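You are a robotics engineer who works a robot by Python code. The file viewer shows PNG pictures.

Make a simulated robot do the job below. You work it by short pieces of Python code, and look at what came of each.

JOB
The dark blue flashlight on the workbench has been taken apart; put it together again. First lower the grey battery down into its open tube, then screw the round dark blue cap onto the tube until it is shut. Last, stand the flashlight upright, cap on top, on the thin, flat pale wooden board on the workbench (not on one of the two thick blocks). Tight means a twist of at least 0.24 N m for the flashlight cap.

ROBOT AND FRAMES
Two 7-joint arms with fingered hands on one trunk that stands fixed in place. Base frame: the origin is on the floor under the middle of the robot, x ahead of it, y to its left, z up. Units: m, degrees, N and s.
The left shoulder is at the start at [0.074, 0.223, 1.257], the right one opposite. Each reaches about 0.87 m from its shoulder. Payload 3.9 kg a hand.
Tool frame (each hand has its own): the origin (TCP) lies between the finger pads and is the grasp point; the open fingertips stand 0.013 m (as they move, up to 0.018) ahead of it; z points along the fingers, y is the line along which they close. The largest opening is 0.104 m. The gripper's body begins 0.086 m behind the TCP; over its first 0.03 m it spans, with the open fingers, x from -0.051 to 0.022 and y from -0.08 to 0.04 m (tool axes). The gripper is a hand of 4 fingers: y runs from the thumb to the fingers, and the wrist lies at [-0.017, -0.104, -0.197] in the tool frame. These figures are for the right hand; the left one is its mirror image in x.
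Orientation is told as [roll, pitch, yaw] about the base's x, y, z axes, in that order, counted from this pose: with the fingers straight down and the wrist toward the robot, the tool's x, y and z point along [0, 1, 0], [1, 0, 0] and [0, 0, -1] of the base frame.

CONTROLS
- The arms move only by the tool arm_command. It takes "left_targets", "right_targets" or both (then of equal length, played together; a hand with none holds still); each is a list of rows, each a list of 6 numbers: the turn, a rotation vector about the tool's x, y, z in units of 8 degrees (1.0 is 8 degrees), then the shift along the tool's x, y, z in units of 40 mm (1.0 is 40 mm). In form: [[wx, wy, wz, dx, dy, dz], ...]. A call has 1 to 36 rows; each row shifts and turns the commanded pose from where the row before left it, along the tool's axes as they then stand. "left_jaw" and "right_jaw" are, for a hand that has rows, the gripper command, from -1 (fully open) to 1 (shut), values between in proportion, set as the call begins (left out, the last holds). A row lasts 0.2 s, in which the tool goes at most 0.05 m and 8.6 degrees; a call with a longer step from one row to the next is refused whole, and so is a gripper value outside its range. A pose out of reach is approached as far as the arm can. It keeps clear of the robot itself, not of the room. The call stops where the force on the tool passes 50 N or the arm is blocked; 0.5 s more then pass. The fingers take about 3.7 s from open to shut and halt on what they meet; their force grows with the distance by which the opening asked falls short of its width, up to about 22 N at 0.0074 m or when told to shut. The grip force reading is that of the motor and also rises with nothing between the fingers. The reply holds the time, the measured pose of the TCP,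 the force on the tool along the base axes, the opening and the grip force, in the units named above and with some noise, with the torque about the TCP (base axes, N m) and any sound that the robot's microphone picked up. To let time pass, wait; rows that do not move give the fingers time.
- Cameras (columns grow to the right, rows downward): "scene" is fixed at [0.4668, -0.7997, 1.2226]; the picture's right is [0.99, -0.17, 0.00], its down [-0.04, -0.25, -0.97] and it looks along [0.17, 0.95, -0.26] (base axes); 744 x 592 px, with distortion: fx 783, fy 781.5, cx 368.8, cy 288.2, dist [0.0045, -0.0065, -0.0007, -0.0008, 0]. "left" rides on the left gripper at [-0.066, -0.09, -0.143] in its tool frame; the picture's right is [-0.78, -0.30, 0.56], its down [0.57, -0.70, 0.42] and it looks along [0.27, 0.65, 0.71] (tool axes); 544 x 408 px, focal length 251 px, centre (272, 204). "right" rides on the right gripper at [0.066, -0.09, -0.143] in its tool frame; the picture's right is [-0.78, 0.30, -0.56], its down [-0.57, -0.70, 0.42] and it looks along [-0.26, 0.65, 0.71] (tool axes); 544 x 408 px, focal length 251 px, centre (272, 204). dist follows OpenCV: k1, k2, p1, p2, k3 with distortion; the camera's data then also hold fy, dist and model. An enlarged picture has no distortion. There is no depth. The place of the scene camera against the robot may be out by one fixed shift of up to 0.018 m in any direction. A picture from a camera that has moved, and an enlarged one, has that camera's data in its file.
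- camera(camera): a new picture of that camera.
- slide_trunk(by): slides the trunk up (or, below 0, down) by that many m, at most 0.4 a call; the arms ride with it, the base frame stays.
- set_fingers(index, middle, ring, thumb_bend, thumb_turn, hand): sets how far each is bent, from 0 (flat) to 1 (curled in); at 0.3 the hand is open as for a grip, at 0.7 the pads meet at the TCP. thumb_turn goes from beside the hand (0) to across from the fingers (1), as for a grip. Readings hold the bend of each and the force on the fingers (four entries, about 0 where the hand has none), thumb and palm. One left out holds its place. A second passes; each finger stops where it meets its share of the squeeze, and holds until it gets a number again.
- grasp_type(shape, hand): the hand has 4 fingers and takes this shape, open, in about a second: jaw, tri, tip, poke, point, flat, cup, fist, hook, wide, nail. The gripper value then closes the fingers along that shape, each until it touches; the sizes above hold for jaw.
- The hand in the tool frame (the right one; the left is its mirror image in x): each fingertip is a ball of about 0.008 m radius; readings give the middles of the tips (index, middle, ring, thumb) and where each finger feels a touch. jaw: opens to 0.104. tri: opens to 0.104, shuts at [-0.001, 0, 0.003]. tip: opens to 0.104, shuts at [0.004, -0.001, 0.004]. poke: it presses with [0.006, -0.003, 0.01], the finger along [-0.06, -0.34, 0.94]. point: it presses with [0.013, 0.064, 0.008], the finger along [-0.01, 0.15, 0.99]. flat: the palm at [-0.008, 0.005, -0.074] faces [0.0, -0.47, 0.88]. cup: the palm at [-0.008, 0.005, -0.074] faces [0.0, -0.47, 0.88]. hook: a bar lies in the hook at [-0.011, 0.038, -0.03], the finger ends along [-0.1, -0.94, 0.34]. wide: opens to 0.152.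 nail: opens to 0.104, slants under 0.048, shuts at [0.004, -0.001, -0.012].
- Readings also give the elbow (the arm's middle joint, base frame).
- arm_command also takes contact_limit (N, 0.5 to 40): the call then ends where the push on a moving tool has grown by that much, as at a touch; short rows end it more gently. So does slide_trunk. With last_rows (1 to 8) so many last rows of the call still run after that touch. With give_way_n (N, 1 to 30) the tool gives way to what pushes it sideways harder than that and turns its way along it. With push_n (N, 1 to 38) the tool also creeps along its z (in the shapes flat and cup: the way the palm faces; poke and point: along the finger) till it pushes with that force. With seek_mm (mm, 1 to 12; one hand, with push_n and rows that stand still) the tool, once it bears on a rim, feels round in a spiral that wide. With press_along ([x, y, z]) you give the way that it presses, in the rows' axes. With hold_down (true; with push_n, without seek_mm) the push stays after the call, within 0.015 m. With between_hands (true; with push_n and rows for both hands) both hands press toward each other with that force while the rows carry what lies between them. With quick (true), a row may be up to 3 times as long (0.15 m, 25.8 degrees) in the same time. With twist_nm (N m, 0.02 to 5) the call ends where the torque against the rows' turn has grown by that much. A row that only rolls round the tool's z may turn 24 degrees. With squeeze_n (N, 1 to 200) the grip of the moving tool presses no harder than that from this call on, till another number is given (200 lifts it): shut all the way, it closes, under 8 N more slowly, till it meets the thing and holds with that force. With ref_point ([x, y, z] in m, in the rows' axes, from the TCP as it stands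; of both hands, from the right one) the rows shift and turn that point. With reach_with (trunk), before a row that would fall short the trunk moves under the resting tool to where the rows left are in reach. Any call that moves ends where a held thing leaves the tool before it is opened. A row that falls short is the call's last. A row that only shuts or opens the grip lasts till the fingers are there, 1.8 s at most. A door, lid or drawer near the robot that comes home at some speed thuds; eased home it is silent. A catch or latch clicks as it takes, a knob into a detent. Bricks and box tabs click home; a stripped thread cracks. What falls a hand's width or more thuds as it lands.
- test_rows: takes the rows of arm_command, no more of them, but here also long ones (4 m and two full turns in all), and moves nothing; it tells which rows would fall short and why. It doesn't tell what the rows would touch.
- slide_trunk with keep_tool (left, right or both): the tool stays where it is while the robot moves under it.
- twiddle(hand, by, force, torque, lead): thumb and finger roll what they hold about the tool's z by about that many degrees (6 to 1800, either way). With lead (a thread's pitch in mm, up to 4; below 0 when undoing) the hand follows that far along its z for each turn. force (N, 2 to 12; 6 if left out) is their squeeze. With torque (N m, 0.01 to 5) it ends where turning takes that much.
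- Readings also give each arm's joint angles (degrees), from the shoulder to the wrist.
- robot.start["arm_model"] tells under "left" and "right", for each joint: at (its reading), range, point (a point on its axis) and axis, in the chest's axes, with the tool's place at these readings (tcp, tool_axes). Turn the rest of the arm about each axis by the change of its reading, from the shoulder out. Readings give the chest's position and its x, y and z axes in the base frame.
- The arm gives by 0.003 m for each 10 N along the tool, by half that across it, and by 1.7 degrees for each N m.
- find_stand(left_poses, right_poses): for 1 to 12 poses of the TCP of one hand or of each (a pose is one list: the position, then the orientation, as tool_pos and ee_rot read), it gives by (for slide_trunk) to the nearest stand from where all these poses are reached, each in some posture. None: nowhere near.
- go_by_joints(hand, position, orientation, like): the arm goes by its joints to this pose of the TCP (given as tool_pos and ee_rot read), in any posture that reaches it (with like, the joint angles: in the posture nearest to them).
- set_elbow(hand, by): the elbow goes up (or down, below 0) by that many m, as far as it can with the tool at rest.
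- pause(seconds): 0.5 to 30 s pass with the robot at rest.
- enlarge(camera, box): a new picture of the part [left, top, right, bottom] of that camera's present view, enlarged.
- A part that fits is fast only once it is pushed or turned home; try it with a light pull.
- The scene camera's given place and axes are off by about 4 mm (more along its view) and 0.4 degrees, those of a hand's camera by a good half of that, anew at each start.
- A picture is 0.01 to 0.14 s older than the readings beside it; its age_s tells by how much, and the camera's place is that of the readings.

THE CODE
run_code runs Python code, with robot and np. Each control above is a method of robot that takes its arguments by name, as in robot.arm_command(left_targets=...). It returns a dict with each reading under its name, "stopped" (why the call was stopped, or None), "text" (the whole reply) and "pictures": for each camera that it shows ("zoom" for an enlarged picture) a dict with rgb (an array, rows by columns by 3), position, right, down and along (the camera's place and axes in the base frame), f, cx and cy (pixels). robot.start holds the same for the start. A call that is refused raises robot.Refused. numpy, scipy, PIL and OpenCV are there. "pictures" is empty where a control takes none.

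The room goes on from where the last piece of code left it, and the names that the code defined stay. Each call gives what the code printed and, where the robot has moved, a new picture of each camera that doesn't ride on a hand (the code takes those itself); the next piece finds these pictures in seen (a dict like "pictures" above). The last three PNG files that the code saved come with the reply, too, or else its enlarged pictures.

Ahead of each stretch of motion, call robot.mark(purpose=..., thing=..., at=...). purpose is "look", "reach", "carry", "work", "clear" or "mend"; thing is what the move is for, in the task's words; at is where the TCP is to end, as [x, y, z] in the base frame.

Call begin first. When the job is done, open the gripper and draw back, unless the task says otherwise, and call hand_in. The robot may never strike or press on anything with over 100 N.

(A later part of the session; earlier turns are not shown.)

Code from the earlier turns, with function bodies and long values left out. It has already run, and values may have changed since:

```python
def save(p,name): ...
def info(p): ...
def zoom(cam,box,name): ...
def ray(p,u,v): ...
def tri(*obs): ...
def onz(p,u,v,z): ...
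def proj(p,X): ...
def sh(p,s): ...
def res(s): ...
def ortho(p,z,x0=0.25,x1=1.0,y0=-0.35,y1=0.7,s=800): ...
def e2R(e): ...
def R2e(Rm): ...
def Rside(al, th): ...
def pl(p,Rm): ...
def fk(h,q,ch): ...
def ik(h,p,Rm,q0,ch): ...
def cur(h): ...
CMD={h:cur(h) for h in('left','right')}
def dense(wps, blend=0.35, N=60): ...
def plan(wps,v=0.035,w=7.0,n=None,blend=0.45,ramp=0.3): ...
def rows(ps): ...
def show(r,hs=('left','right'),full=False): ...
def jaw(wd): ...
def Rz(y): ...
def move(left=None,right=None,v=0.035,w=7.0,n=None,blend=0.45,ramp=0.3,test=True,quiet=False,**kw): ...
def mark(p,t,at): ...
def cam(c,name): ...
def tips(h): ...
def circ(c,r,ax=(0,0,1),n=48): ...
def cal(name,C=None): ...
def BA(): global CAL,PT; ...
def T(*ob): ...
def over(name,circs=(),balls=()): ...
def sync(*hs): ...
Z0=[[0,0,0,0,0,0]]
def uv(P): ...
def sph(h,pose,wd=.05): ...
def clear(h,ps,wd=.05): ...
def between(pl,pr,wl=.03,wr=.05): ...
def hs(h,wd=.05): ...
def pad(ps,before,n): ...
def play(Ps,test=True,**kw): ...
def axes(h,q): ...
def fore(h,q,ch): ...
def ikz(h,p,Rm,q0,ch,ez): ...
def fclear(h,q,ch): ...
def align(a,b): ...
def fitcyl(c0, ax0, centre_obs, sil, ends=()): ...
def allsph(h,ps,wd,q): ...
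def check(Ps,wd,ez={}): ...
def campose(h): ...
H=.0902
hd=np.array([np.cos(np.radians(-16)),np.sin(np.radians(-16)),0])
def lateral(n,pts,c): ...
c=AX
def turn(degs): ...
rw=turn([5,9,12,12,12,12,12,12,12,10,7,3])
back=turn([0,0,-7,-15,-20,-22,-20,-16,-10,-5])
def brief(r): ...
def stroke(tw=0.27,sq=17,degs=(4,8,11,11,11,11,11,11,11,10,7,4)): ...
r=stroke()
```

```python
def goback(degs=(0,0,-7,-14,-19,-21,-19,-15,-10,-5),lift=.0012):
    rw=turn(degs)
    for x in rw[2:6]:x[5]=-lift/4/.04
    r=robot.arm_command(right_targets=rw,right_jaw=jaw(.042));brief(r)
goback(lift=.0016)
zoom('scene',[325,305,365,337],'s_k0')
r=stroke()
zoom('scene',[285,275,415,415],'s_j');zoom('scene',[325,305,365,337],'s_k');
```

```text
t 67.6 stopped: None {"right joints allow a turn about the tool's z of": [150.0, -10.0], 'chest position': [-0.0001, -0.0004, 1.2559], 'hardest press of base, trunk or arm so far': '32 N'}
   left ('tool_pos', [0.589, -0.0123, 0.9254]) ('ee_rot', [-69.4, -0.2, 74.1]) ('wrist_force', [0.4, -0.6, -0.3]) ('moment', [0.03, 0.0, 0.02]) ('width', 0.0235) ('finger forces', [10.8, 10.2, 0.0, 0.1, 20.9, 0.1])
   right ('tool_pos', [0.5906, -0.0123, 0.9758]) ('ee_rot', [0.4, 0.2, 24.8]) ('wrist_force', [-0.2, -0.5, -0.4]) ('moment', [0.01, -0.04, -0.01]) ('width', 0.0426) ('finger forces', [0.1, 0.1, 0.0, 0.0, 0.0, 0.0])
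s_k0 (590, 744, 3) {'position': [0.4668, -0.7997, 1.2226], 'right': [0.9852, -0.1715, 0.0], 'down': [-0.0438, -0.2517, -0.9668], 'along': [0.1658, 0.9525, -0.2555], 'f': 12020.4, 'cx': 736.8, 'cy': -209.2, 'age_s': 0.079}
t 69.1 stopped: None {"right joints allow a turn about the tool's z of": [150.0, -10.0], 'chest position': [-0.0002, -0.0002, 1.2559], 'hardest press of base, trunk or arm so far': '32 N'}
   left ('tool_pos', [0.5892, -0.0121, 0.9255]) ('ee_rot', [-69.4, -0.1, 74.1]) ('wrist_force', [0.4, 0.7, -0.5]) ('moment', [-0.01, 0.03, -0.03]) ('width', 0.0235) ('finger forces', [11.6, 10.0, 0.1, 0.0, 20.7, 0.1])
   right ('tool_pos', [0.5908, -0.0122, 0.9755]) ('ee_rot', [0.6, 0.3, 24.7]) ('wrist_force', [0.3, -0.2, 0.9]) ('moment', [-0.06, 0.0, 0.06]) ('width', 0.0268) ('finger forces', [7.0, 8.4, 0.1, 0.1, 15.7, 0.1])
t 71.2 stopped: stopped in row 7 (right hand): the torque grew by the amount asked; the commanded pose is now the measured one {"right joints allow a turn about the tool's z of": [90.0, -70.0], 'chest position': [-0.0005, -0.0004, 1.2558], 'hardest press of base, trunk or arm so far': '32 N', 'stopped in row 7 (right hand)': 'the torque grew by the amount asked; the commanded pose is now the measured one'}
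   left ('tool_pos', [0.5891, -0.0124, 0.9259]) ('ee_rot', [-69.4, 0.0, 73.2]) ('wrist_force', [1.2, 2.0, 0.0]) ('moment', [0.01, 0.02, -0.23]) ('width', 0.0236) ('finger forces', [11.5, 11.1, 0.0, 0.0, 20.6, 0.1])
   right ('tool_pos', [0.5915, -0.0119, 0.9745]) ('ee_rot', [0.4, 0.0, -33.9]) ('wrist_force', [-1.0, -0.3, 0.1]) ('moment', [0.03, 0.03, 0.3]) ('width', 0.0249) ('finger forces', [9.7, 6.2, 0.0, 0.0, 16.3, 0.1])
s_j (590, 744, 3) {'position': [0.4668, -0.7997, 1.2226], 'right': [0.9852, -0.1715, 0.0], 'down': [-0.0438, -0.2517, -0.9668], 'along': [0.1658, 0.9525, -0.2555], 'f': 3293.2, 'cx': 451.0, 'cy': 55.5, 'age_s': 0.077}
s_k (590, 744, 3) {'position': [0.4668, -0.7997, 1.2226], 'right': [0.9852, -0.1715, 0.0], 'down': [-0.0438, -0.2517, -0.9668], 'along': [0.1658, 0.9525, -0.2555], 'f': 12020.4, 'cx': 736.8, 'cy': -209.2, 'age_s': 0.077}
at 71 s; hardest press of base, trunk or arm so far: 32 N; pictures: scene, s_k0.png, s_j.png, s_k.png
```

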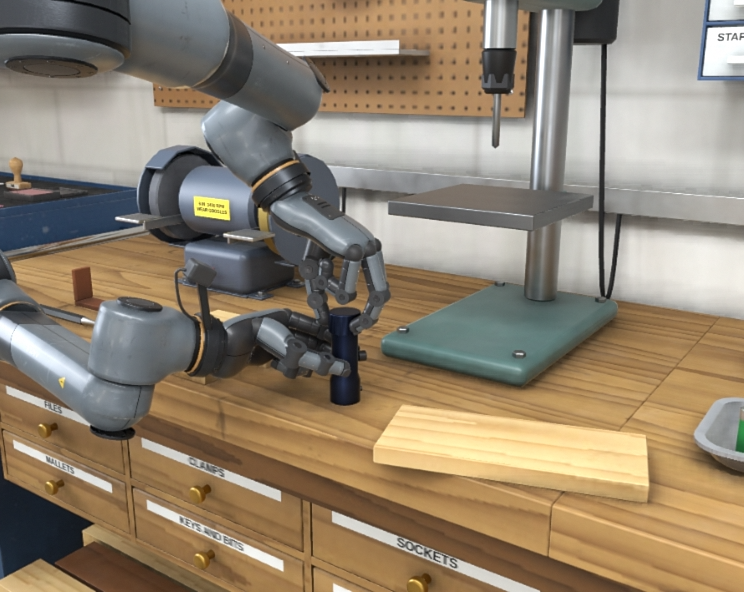

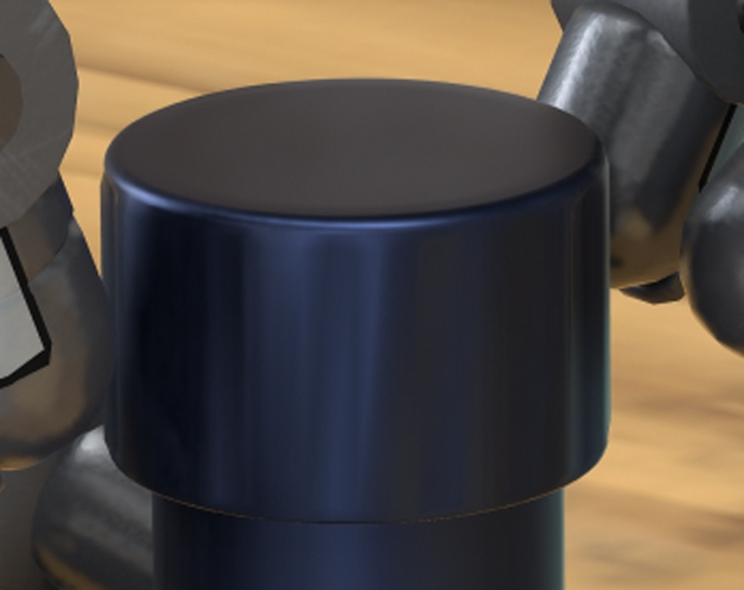

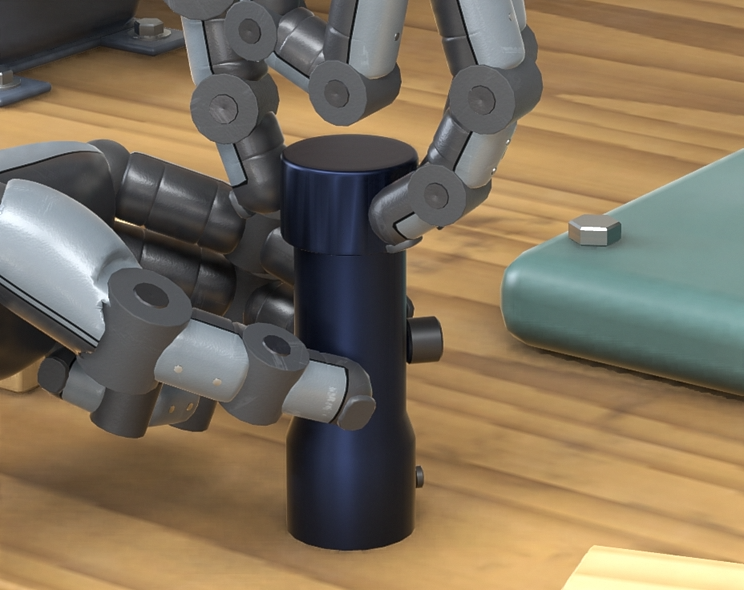

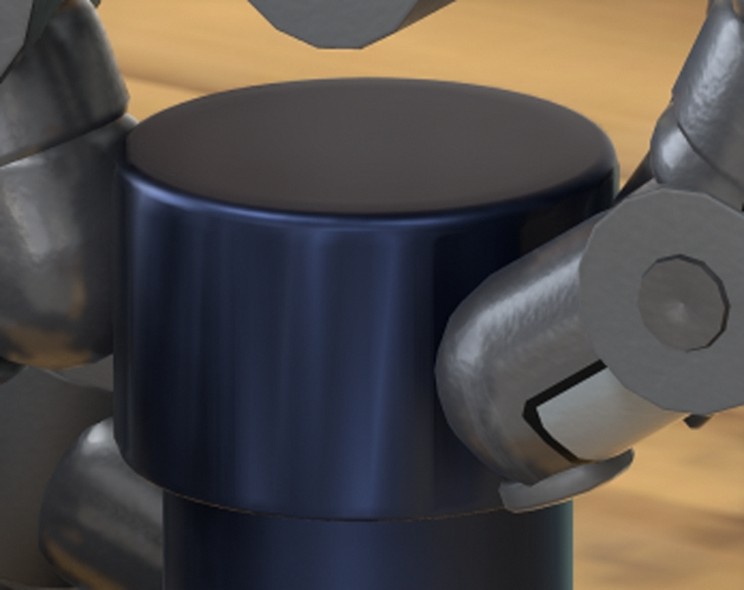

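```python
r=robot.arm_command(right_targets=turn([1.5]*8),twist_nm=0.08);brief(r)
zoom('scene',[285,275,415,415],'s_j');zoom('scene',[325,305,365,337],'s_k');zoom('left',[245,165,385,270],'l_k');
```

```text
t 74.0 stopped: None {"right joints allow a turn about the tool's z of": [80.0, -90.0], 'chest position': [-0.0003, 0.0, 1.2559], 'hardest press of base, trunk or arm so far': '32 N'}
   left ('tool_pos', [0.5903, -0.0127, 0.9255]) ('ee_rot', [-69.5, -0.1, 73.0]) ('wrist_force', [0.5, -0.6, -0.3]) ('moment', [0.01, -0.06, -0.38]) ('width', 0.0237) ('finger forces', [9.8, 12.0, 0.0, 0.0, 22.3, 0.1])
   right ('tool_pos', [0.5923, -0.0112, 0.975]) ('ee_rot', [0.4, 0.2, -45.8]) ('wrist_force', [0.1, 0.0, 0.2]) ('moment', [0.0, 0.06, 0.34]) ('width', 0.0255) ('finger forces', [9.2, 8.3, 0.0, 0.1, 15.4, 0.1])
s_j (590, 744, 3) {'position': [0.4668, -0.7997, 1.2226], 'right': [0.9852, -0.1715, 0.0], 'down': [-0.0438, -0.2517, -0.9668], 'along': [0.1658, 0.9525, -0.2555], 'f': 3293.2, 'cx': 451.0, 'cy': 55.5, 'age_s': 0.073}
s_k (590, 744, 3) {'position': [0.4668, -0.7997, 1.2226], 'right': [0.9852, -0.1715, 0.0], 'down': [-0.0438, -0.2517, -0.9668], 'along': [0.1658, 0.9525, -0.2555], 'f': 12020.4, 'cx': 736.8, 'cy': -209.2, 'age_s': 0.073}
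l_k (408, 544, 3) {'position': [0.4563, -0.0666, 1.0401], 'right': [0.6723, -0.517, 0.5298], 'down': [-0.0166, -0.7261, -0.6875], 'along': [0.7401, 0.4533, -0.4968], 'f': 977.0, 'cx': 104.9, 'cy': 151.5, 'age_s': 0.047}
at 74 s; hardest press of base, trunk or arm so far: 32 N; pictures: scene, s_j.png, s_k.png, l_k.png
```

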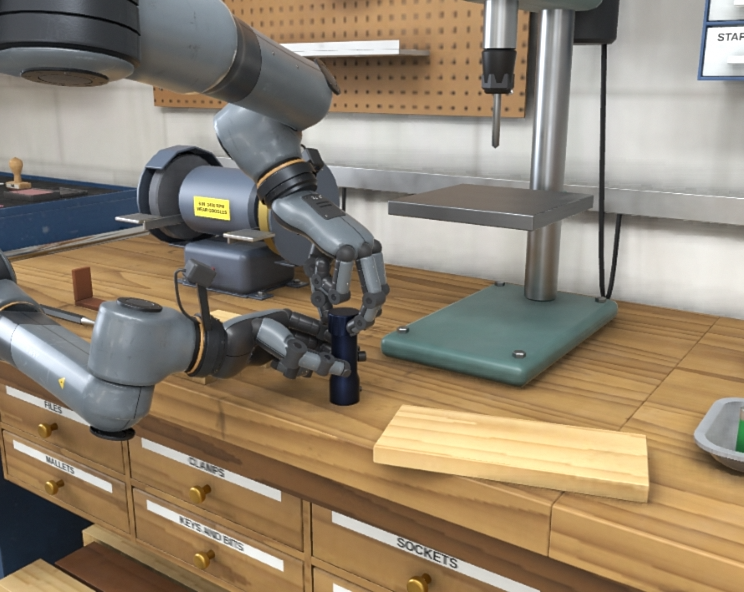

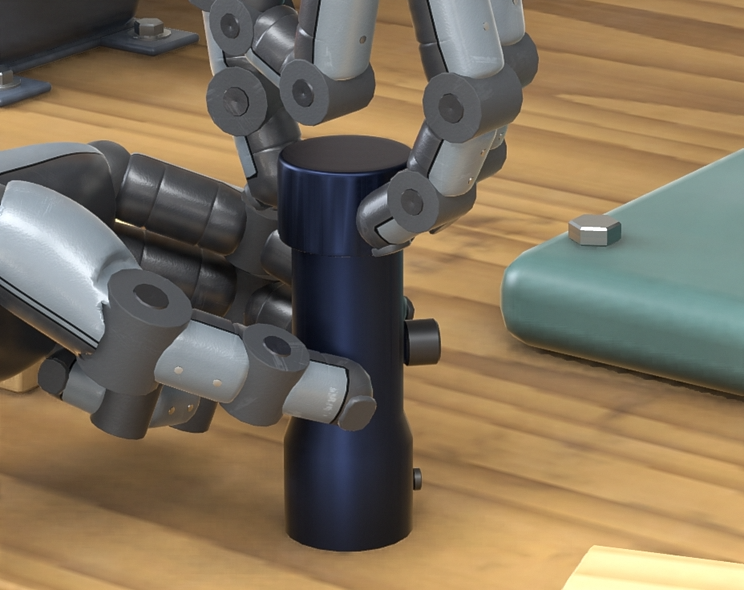

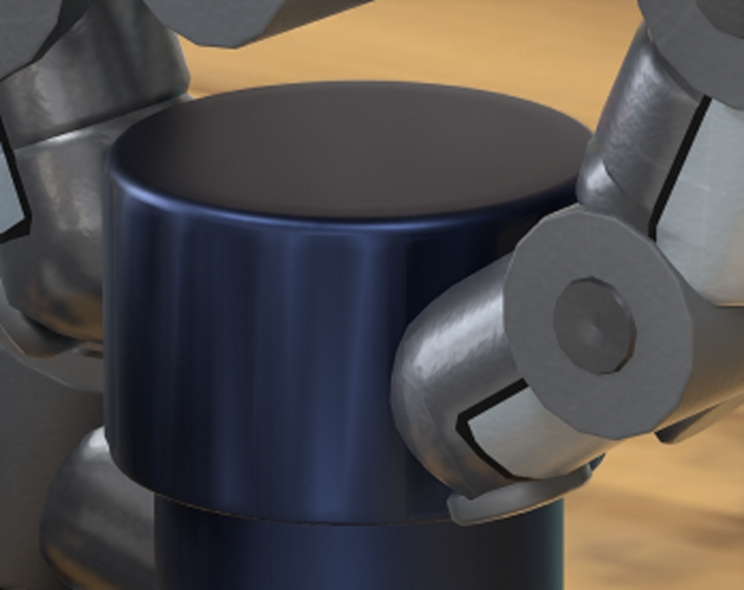

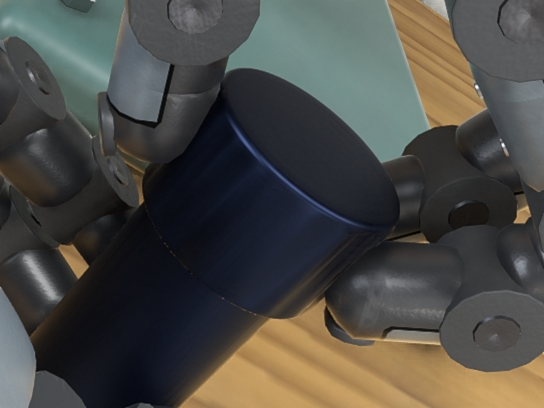

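```python
lateral('l_k',[(146,170),(222,80)],c);lateral('l_k',[(143,208),(36,336),(266,322),(192,402)],c)
lateral('s_k0',[(102,185),(104,435),(609,175),(610,425)],c);lateral('s_k0',[(153,495),(153,585),(564,492),(564,585)],c)
zoom('scene',[360,385,670,520],'s_bd');cam('left','l5');cam('right','r5')
print([T(('S',*a),('r_board',*b)) for a,b in [((402,405),(88,203)),((374,446),(182,353)),((649,485),(424,163)),((646,434),(351,52))]])
```

```text
l_k dir [ 0.48 -0.88  0.  ] [(-17.4, 0.9615), (-17.0, 0.9824)]
l_k dir [ 0.27 -0.96  0.  ] [(-13.8, 0.9552), (-13.8, 0.9188), (14.0, 0.9552), (14.9, 0.9329)]
s_k0 dir [ 0.99 -0.16  0.  ] [(-17.7, 0.9801), (-17.8, 0.962), (17.3, 0.9804), (17.3, 0.9623)]
s_k0 dir [ 0.99 -0.16  0.  ] [(-14.5, 0.9576), (-14.6, 0.951), (14.1, 0.9574), (14.1, 0.9506)]
s_bd (590, 744, 3) {'position': [0.4668, -0.7997, 1.2226], 'right': [0.9852, -0.1715, 0.0], 'down': [-0.0438, -0.2517, -0.9668], 'along': [0.1658, 0.9525, -0.2555], 'f': 1877.7, 'cx': 20.9, 'cy': -100.1, 'age_s': 0.073}
[(array([ 0.6405, -0.074 ,  0.8979]), [0.0003, 0.0003]), (array([ 0.5955, -0.1596,  0.8975]), [0.0002, 0.0002]), (array([ 0.8052, -0.2694,  0.8975]), [0.0004, 0.0004]), (array([ 0.8492, -0.184 ,  0.8991]), [0.0001, 0.0001])]
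at 74 s; hardest press of base, trunk or arm so far: 32 N; pictures: s_bd.png, l5.png, r5.png
```

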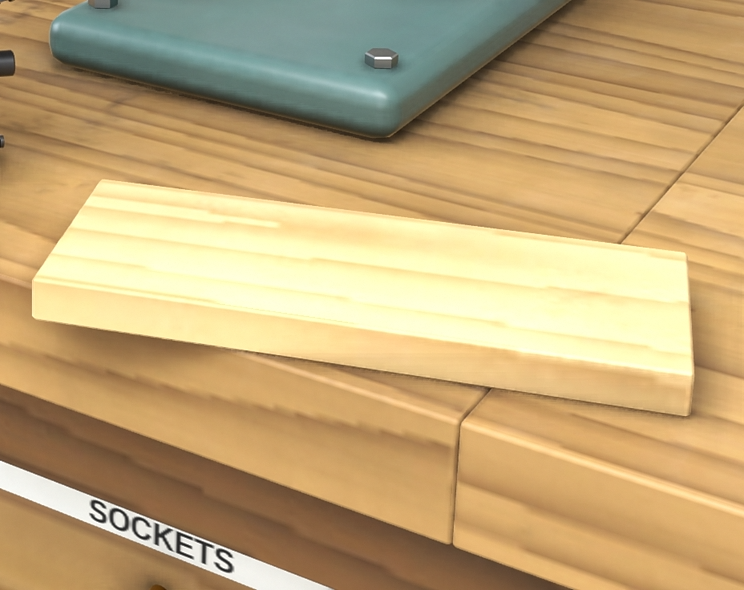

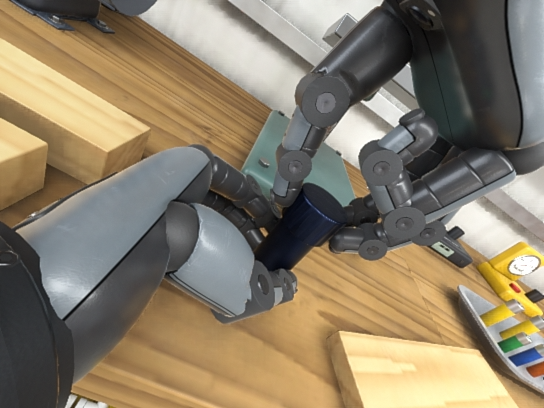

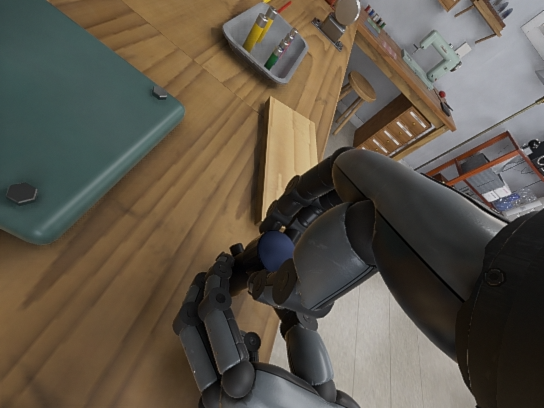

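```python
sync('left');CMD['right']=campose('right');pL,RL=CMD['left'];pR,RR=CMD['right']
BD=np.array([.7226,-.1718,.898]);dz=BD[2]-(.9705-H)
RP=Rz(-20);PP=np.array([BD[0],BD[1],pR[2]+dz+.008])
Lw=[(pL-hd*.035+[0,0,.012],RL),([.485,.035,1.0],Rside(-26,28))]
Rw=[(pR+[.004,-.004,.042],RR),(PP+[-.01,.012,.022],RP),(PP,RP)]
pl_=plan([CMD['left']]+Lw,v=.025);pr=plan([CMD['right']]+Rw,v=.028)
n=len(pr)-1+6;pl_=pad(pl_,3,n);pr=pad(pr,6,n)
res_=check({'left':pl_,'right':pr},{'left':.055,'right':.026});print(n,res_)
if min(v[0] for v in res_[0].values())>.008 and res_[1][0]>0:
    mark('carry','flashlight to the thin wooden board',PP-[0,0,.008])
    r=play({'left':pl_,'right':pr},left_jaw=jaw(.056))
    zoom('scene',[450,310,590,470],'s_p');zoom('right',[165,195,335,325],'r_p');cam('left','l_p')
```

```text
19 ({'l-blocks': (0.006, 6, 10), 'l-bench': (0.013, 0, 6)}, (0.019, 6, (0, 15)), {'left': [-10.0, 7.0, -50.0, 117.0, -63.0, -70.0, 137.0], 'right': [89.0, 48.0, -95.0, 65.0, -108.0, 56.0, -114.0]})
at 74 s; hardest press of base, trunk or arm so far: 32 N; pictures: none, as the robot has not moved
```

```python
Lw=[(pL+[-.035,.0,.028],RL),([.48,.02,1.01],Rside(-24,28))]
pl_=pad(plan([CMD['left']]+Lw,v=.025),3,n)
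res_=check({'left':pl_,'right':pr},{'left':.055,'right':.026});print(n,res_)
if min(v[0] for v in res_[0].values())>.01 and res_[1][0]>0.004:
    mark('carry','flashlight to the thin wooden board',PP-[0,0,.008])
    r=play({'left':pl_,'right':pr},left_jaw=jaw(.056))
    zoom('scene',[450,310,590,470],'s_p');zoom('right',[165,195,335,325],'r_p');cam('left','l_p')
```

```text
19 ({'l-blocks': (0.016, 6, 10), 'l-bench': (0.013, 0, 6)}, (0.006, 6, (0, 15)), {'left': [-9.0, 5.0, -53.0, 116.0, -65.0, -75.0, 137.0], 'right': [89.0, 48.0, -95.0, 65.0, -108.0, 56.0, -114.0]})
t 79.2 stopped: None {"left joints allow a turn about the tool's z of": [260.0, -30.0], "right joints allow a turn about the tool's z of": [60.0, -30.0], 'chest position': [0.0001, -0.0003, 1.256], 'hardest press of base, trunk or arm so far': '32 N'}
  left {'tool_pos': [0.4781, 0.0187, 1.0121], 'ee_rot': [-62.1, 0.1, 66.9], 'wrist_force': [-1.0, -0.2, -0.4], 'moment': [-0.03, -0.04, -0.02], 'width': 0.0551, 'gripper_force': 0.0, 'shape': 'tri', 'bend': [0.49, 0.48, 0.95, 0.5, 1.0], 'finger forces': [0.0, 0.1, 0.0, 0.0, 0.0, 0.0], 'fingertips': [[-0.0106, 0.0349, 0.0038], [0.0108, 0.0359, 0.0039], [0.0302, -0.0063, -0.0537], [-0.0004, -0.0361, 0.0035]], 'joint angles': [-2.3, 9.9, -56.5, 116.0, -60.5, -82.5, 141.1], 'elbow': [0.0747, 0.2497, 0.9657]}
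  right {'tool_pos': [0.7219, -0.1739, 0.9981], 'ee_rot': [0.0, 0.0, -20.3], 'wrist_force': [-0.1, 0.3, -0.7], 'moment': [-0.02, 0.01, -0.04], 'width': 0.025, 'gripper_force': 16.8, 'shape': 'tri', 'bend': [0.61, 0.6, 1.0, 0.6, 1.0], 'finger forces': [7.3, 10.9, 0.1, 0.0, 16.2, 0.0], 'fingertips': [[0.0091, 0.0204, 0.0039], [-0.0108, 0.0208, 0.0037], [-0.0298, -0.0037, -0.0638], [-0.002, -0.0225, 0.0032]], 'touch': [[0.0057, 0.0155, 0.0042], [-0.009, 0.016, 0.0038], None, [-0.002, -0.0163, 0.004]], 'joint angles': [81.4, 49.0, -81.4, 65.8, -117.0, 61.2, -116.2], 'elbow': [0.3479, -0.3472, 1.2777]}
  err left [-1.9 -1.3  2.1] [-0.13 -0.05  0.9 ]
  err right [-0.7 -2.1 -3.5] [ 0.   0.  -0.3]
s_p (590, 744, 3) {'position': [0.4668, -0.7997, 1.2226], 'right': [0.9852, -0.1715, 0.0], 'down': [-0.0438, -0.2517, -0.9668], 'along': [0.1658, 0.9525, -0.2555], 'f': 2881.4, 'cx': -184.8, 'cy': -80.7, 'age_s': 0.066}
r_p (408, 544, 3) {'position': [0.6609, -0.0788, 1.1434], 'right': [0.0072, -0.831, 0.5563], 'down': [-0.8562, -0.2925, -0.426], 'along': [0.5166, -0.4732, -0.7135], 'f': 789.1, 'cx': 341.0, 'cy': 28.2, 'age_s': 0.038}
at 79 s; hardest press of base, trunk or arm so far: 32 N; pictures: scene, s_p.png, r_p.png, l_p.png
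```

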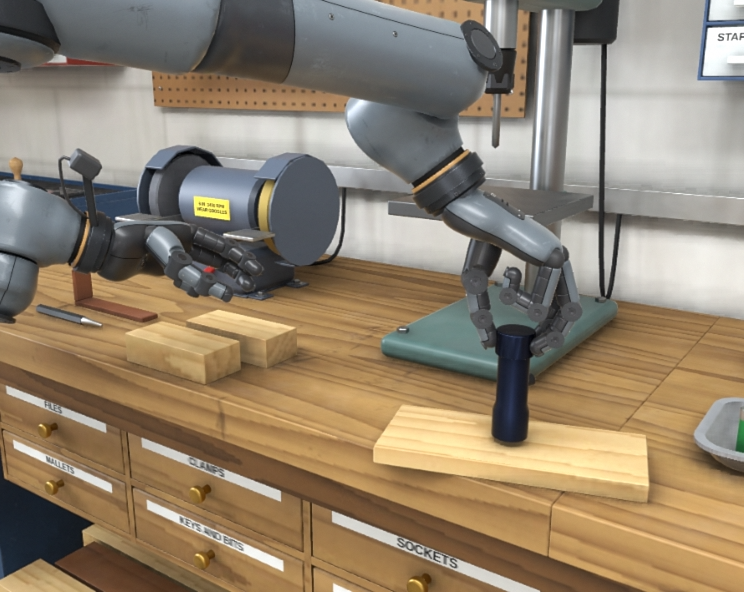

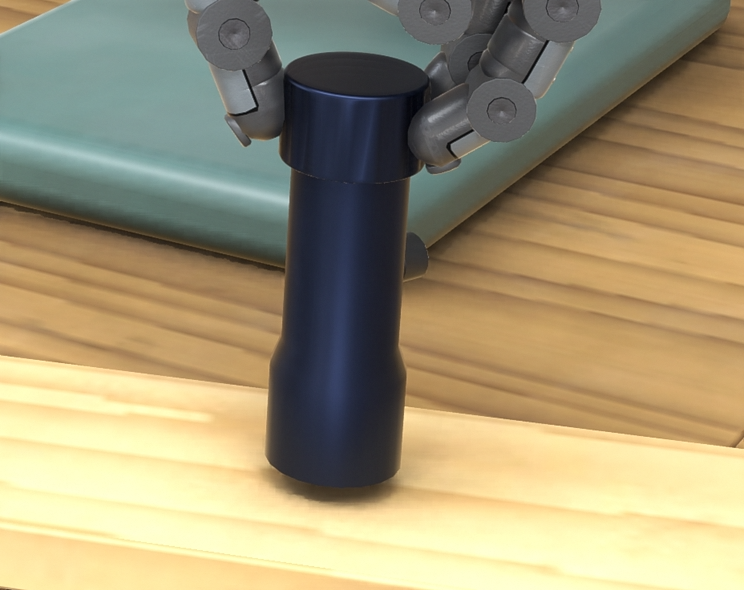

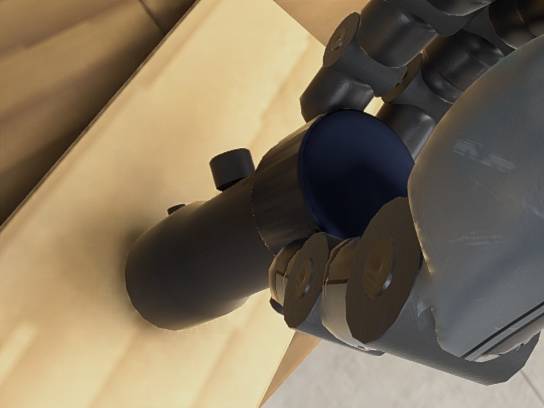

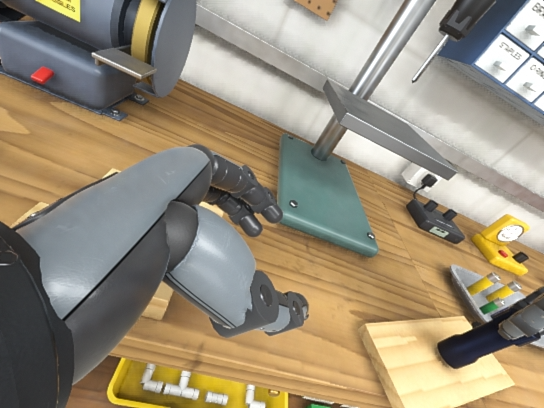

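```python
a_=T(('s_p',356,74),('r_p',358,178));b_=T(('s_p',334,457),('r_p',174,278));d=a_[0]-b_[0];tl=np.degrees(d[:2]/d[2]);print(a_,b_,tl)
if np.abs(tl).max()<3:
    sync('right');pR,RR=CMD['right']
    ps=[(pR-[0,0,s],RR) for s in(0,.002,.0035,.005,.006,.007,.008,.009,.010,.011,.012)]
    r=play({'right':ps},contact_limit=2.5)
    zoom('scene',[450,310,590,470],'s_p');zoom('left',[420,300,544,393],'l_p')
```

```text
(array([ 0.7218, -0.1722,  1.0054]), [0.0011, 0.0011]) (array([ 0.7204, -0.1719,  0.9045]), [0.0004, 0.0004]) [ 0.79498604 -0.17035415]
t 81.4 stopped: stopped in row 8 (right hand): the force on the tool changed by as much as was asked; the commanded pose now lies on the row's line, as far along as the tool got {"right joints allow a turn about the tool's z of": [60.0, -30.0], 'chest position': [-0.0003, -0.0001, 1.256], 'hardest press of base, trunk or arm so far': '32 N', 'stopped in row 8 (right hand)': "the force on the tool changed by as much as was asked; the commanded pose now lies on the row's line, as far along as the tool got"}
  right {'tool_pos': [0.722, -0.1739, 0.9918], 'ee_rot': [0.1, -0.1, -20.3], 'wrist_force': [-0.2, 0.3, 0.8], 'moment': [0.01, 0.01, 0.02], 'width': 0.025, 'gripper_force': 17.3, 'shape': 'tri', 'bend': [0.6, 0.61, 1.0, 0.6, 1.0], 'finger forces': [7.6, 9.5, 0.0, 0.0, 15.5, 0.1], 'fingertips': [[0.0095, 0.0212, 0.0041], [-0.0108, 0.02, 0.0042], [-0.0298, -0.0037, -0.0638], [0.0008, -0.0219, 0.0029]], 'touch': [[0.0066, 0.0155, 0.0043], [-0.0086, 0.0157, 0.0032], None, [-0.0008, -0.0172, 0.0033]], 'joint angles': [81.0, 48.6, -81.6, 65.4, -117.4, 60.6, -115.9], 'elbow': [0.3485, -0.3469, 1.276]}
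  err right [0.1 0.  5.7] [ 0.06 -0.13  0.  ]
s_p (590, 744, 3) {'position': [0.4668, -0.7997, 1.2226], 'right': [0.9852, -0.1715, 0.0], 'down': [-0.0438, -0.2517, -0.9668], 'along': [0.1658, 0.9525, -0.2555], 'f': 2881.4, 'cx': -184.8, 'cy': -80.7, 'age_s': 0.09}
l_p (408, 544, 3) {'position': [0.3547, -0.027, 1.1368], 'right': [0.6684, -0.6099, 0.4256], 'down': [-0.1789, -0.6873, -0.704], 'along': [0.7219, 0.3945, -0.5685], 'f': 1103.0, 'cx': -649.3, 'cy': -421.2, 'age_s': 0.03}
at 81 s; hardest press of base, trunk or arm so far: 32 N; pictures: scene, s_p.png, l_p.png
```

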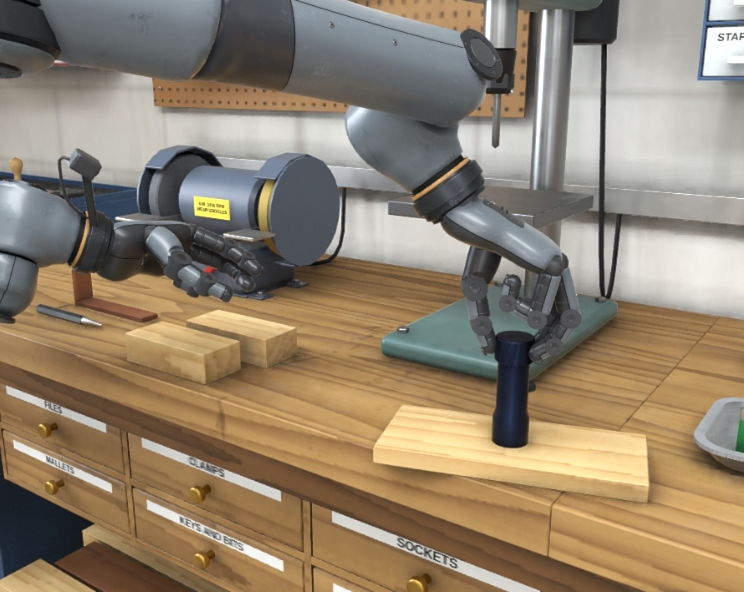

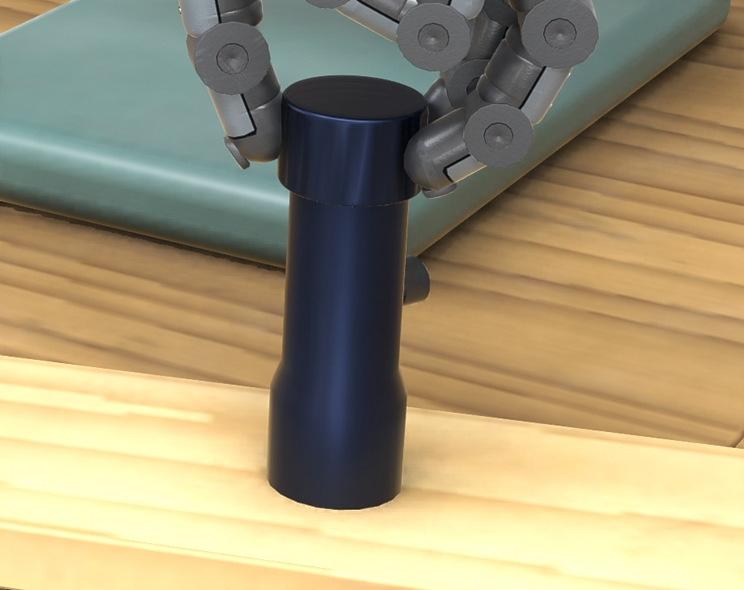

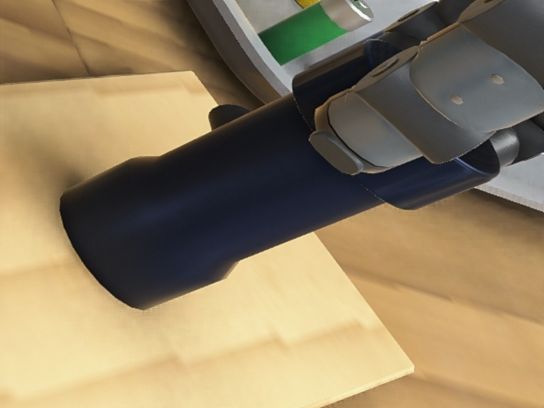

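```python
sync('left','right');pR,RR=CMD['right'];END=np.array([.62,-.21,1.13])
pr=plan([CMD['right'],(pR+[0,0,.08],RR),(END,Rz(-10))],v=.03);pr=pad(pr,4,len(pr)+3)
print(check({'left':pad([CMD['left']],0,len(pr)-1),'right':pr},{'left':.055,'right':.08}))
mark('clear','flashlight',END)
r=play({'right':pr},right_jaw=jaw(.08))
zoom('scene',[450,310,590,470],'s_p');zoom('left',[420,300,544,393],'l_p');zoom('scene',[100,130,360,400],'s_gr2')
```

```text
({}, (0.188, 14, (22, 22)), {'left': [-9.0, 4.0, -53.0, 115.0, -66.0, -76.0, 137.0], 'right': [92.0, 77.0, -82.0, 97.0, -104.0, 65.0, -125.0]})
t 85.9 stopped: None {"right joints allow a turn about the tool's z of": [130.0, -30.0], 'chest position': [-0.0001, -0.0002, 1.256], 'hardest press of base, trunk or arm so far': '32 N'}
  right {'tool_pos': [0.6217, -0.2079, 1.1312], 'ee_rot': [0.4, 0.3, -10.1], 'wrist_force': [-0.1, -0.1, -0.2], 'moment': [0.03, -0.01, -0.02], 'width': 0.0822, 'gripper_force': 0.1, 'shape': 'tri', 'bend': [0.39, 0.39, 0.95, 0.38, 0.98], 'finger forces': [0.0, 0.0, 0.0, 0.0, 0.0, 0.0], 'fingertips': [[0.0112, 0.0478, 0.0043], [-0.0109, 0.0471, 0.005], [-0.0307, -0.0069, -0.0539], [0.0003, -0.0495, 0.0035]], 'joint angles': [86.5, 76.1, -75.0, 96.0, -105.5, 67.9, -126.2], 'elbow': [0.2667, -0.4413, 1.3424]}
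  err right [1.7 2.1 1.2] [ 0.45  0.23 -0.1 ]
s_p (590, 744, 3) {'position': [0.4668, -0.7997, 1.2226], 'right': [0.9852, -0.1715, 0.0], 'down': [-0.0438, -0.2517, -0.9668], 'along': [0.1658, 0.9525, -0.2555], 'f': 2881.4, 'cx': -184.8, 'cy': -80.7, 'age_s': 0.118}
l_p (408, 544, 3) {'position': [0.3549, -0.027, 1.1368], 'right': [0.6686, -0.6099, 0.4254], 'down': [-0.179, -0.6872, -0.7041], 'along': [0.7218, 0.3946, -0.5686], 'f': 1103.0, 'cx': -649.3, 'cy': -421.2, 'age_s': 0.024}
s_gr2 (590, 744, 3) {'position': [0.4668, -0.7997, 1.2226], 'right': [0.9852, -0.1715, 0.0], 'down': [-0.0438, -0.2517, -0.9668], 'along': [0.1658, 0.9525, -0.2555], 'f': 1708.2, 'cx': 674.3, 'cy': 345.5, 'age_s': 0.118}
at 86 s; hardest press of base, trunk or arm so far: 32 N; pictures: scene, s_p.png, l_p.png, s_gr2.png
```

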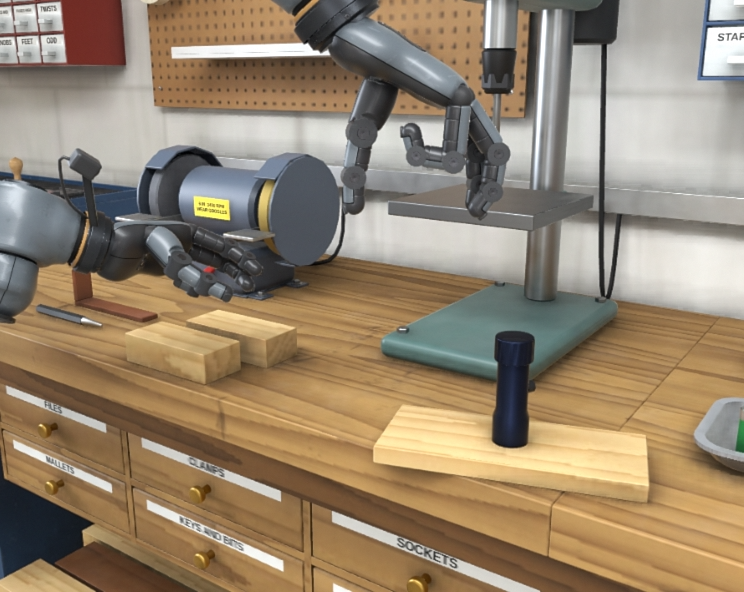

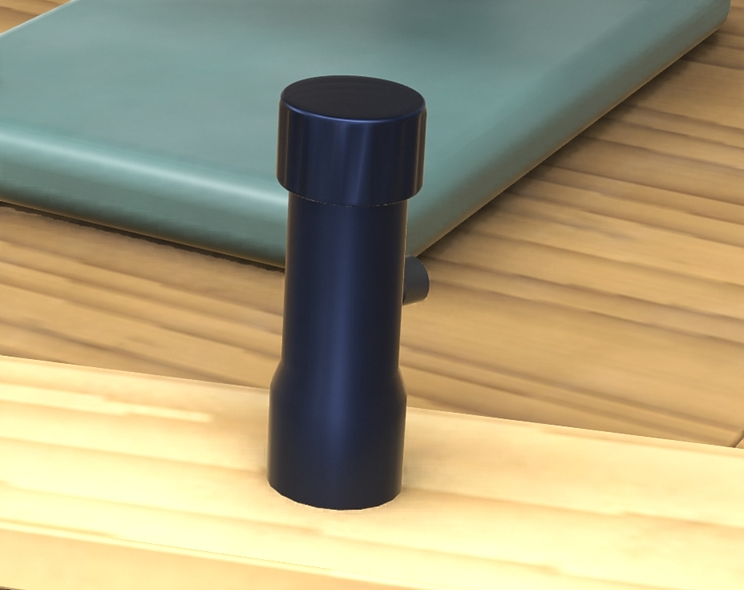

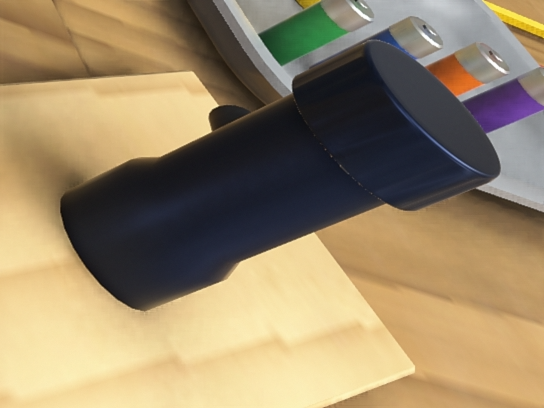

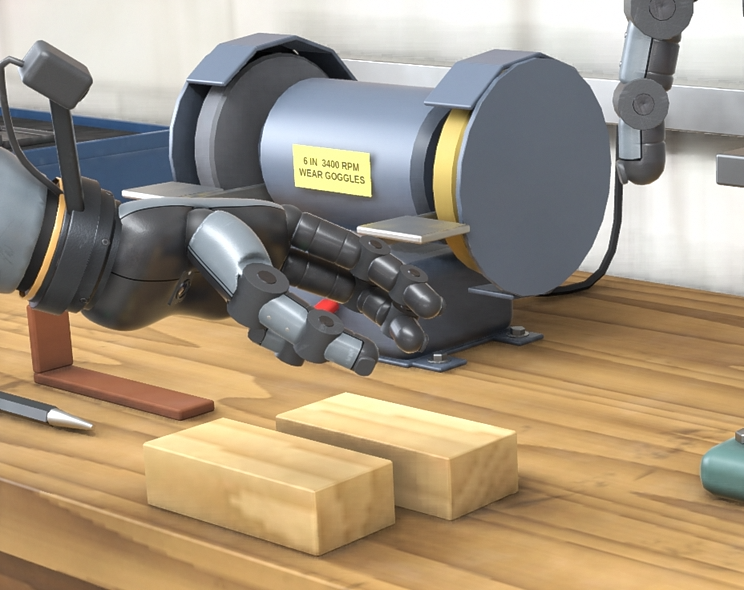

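Request:
hand_in()

```text
Handed in.
```

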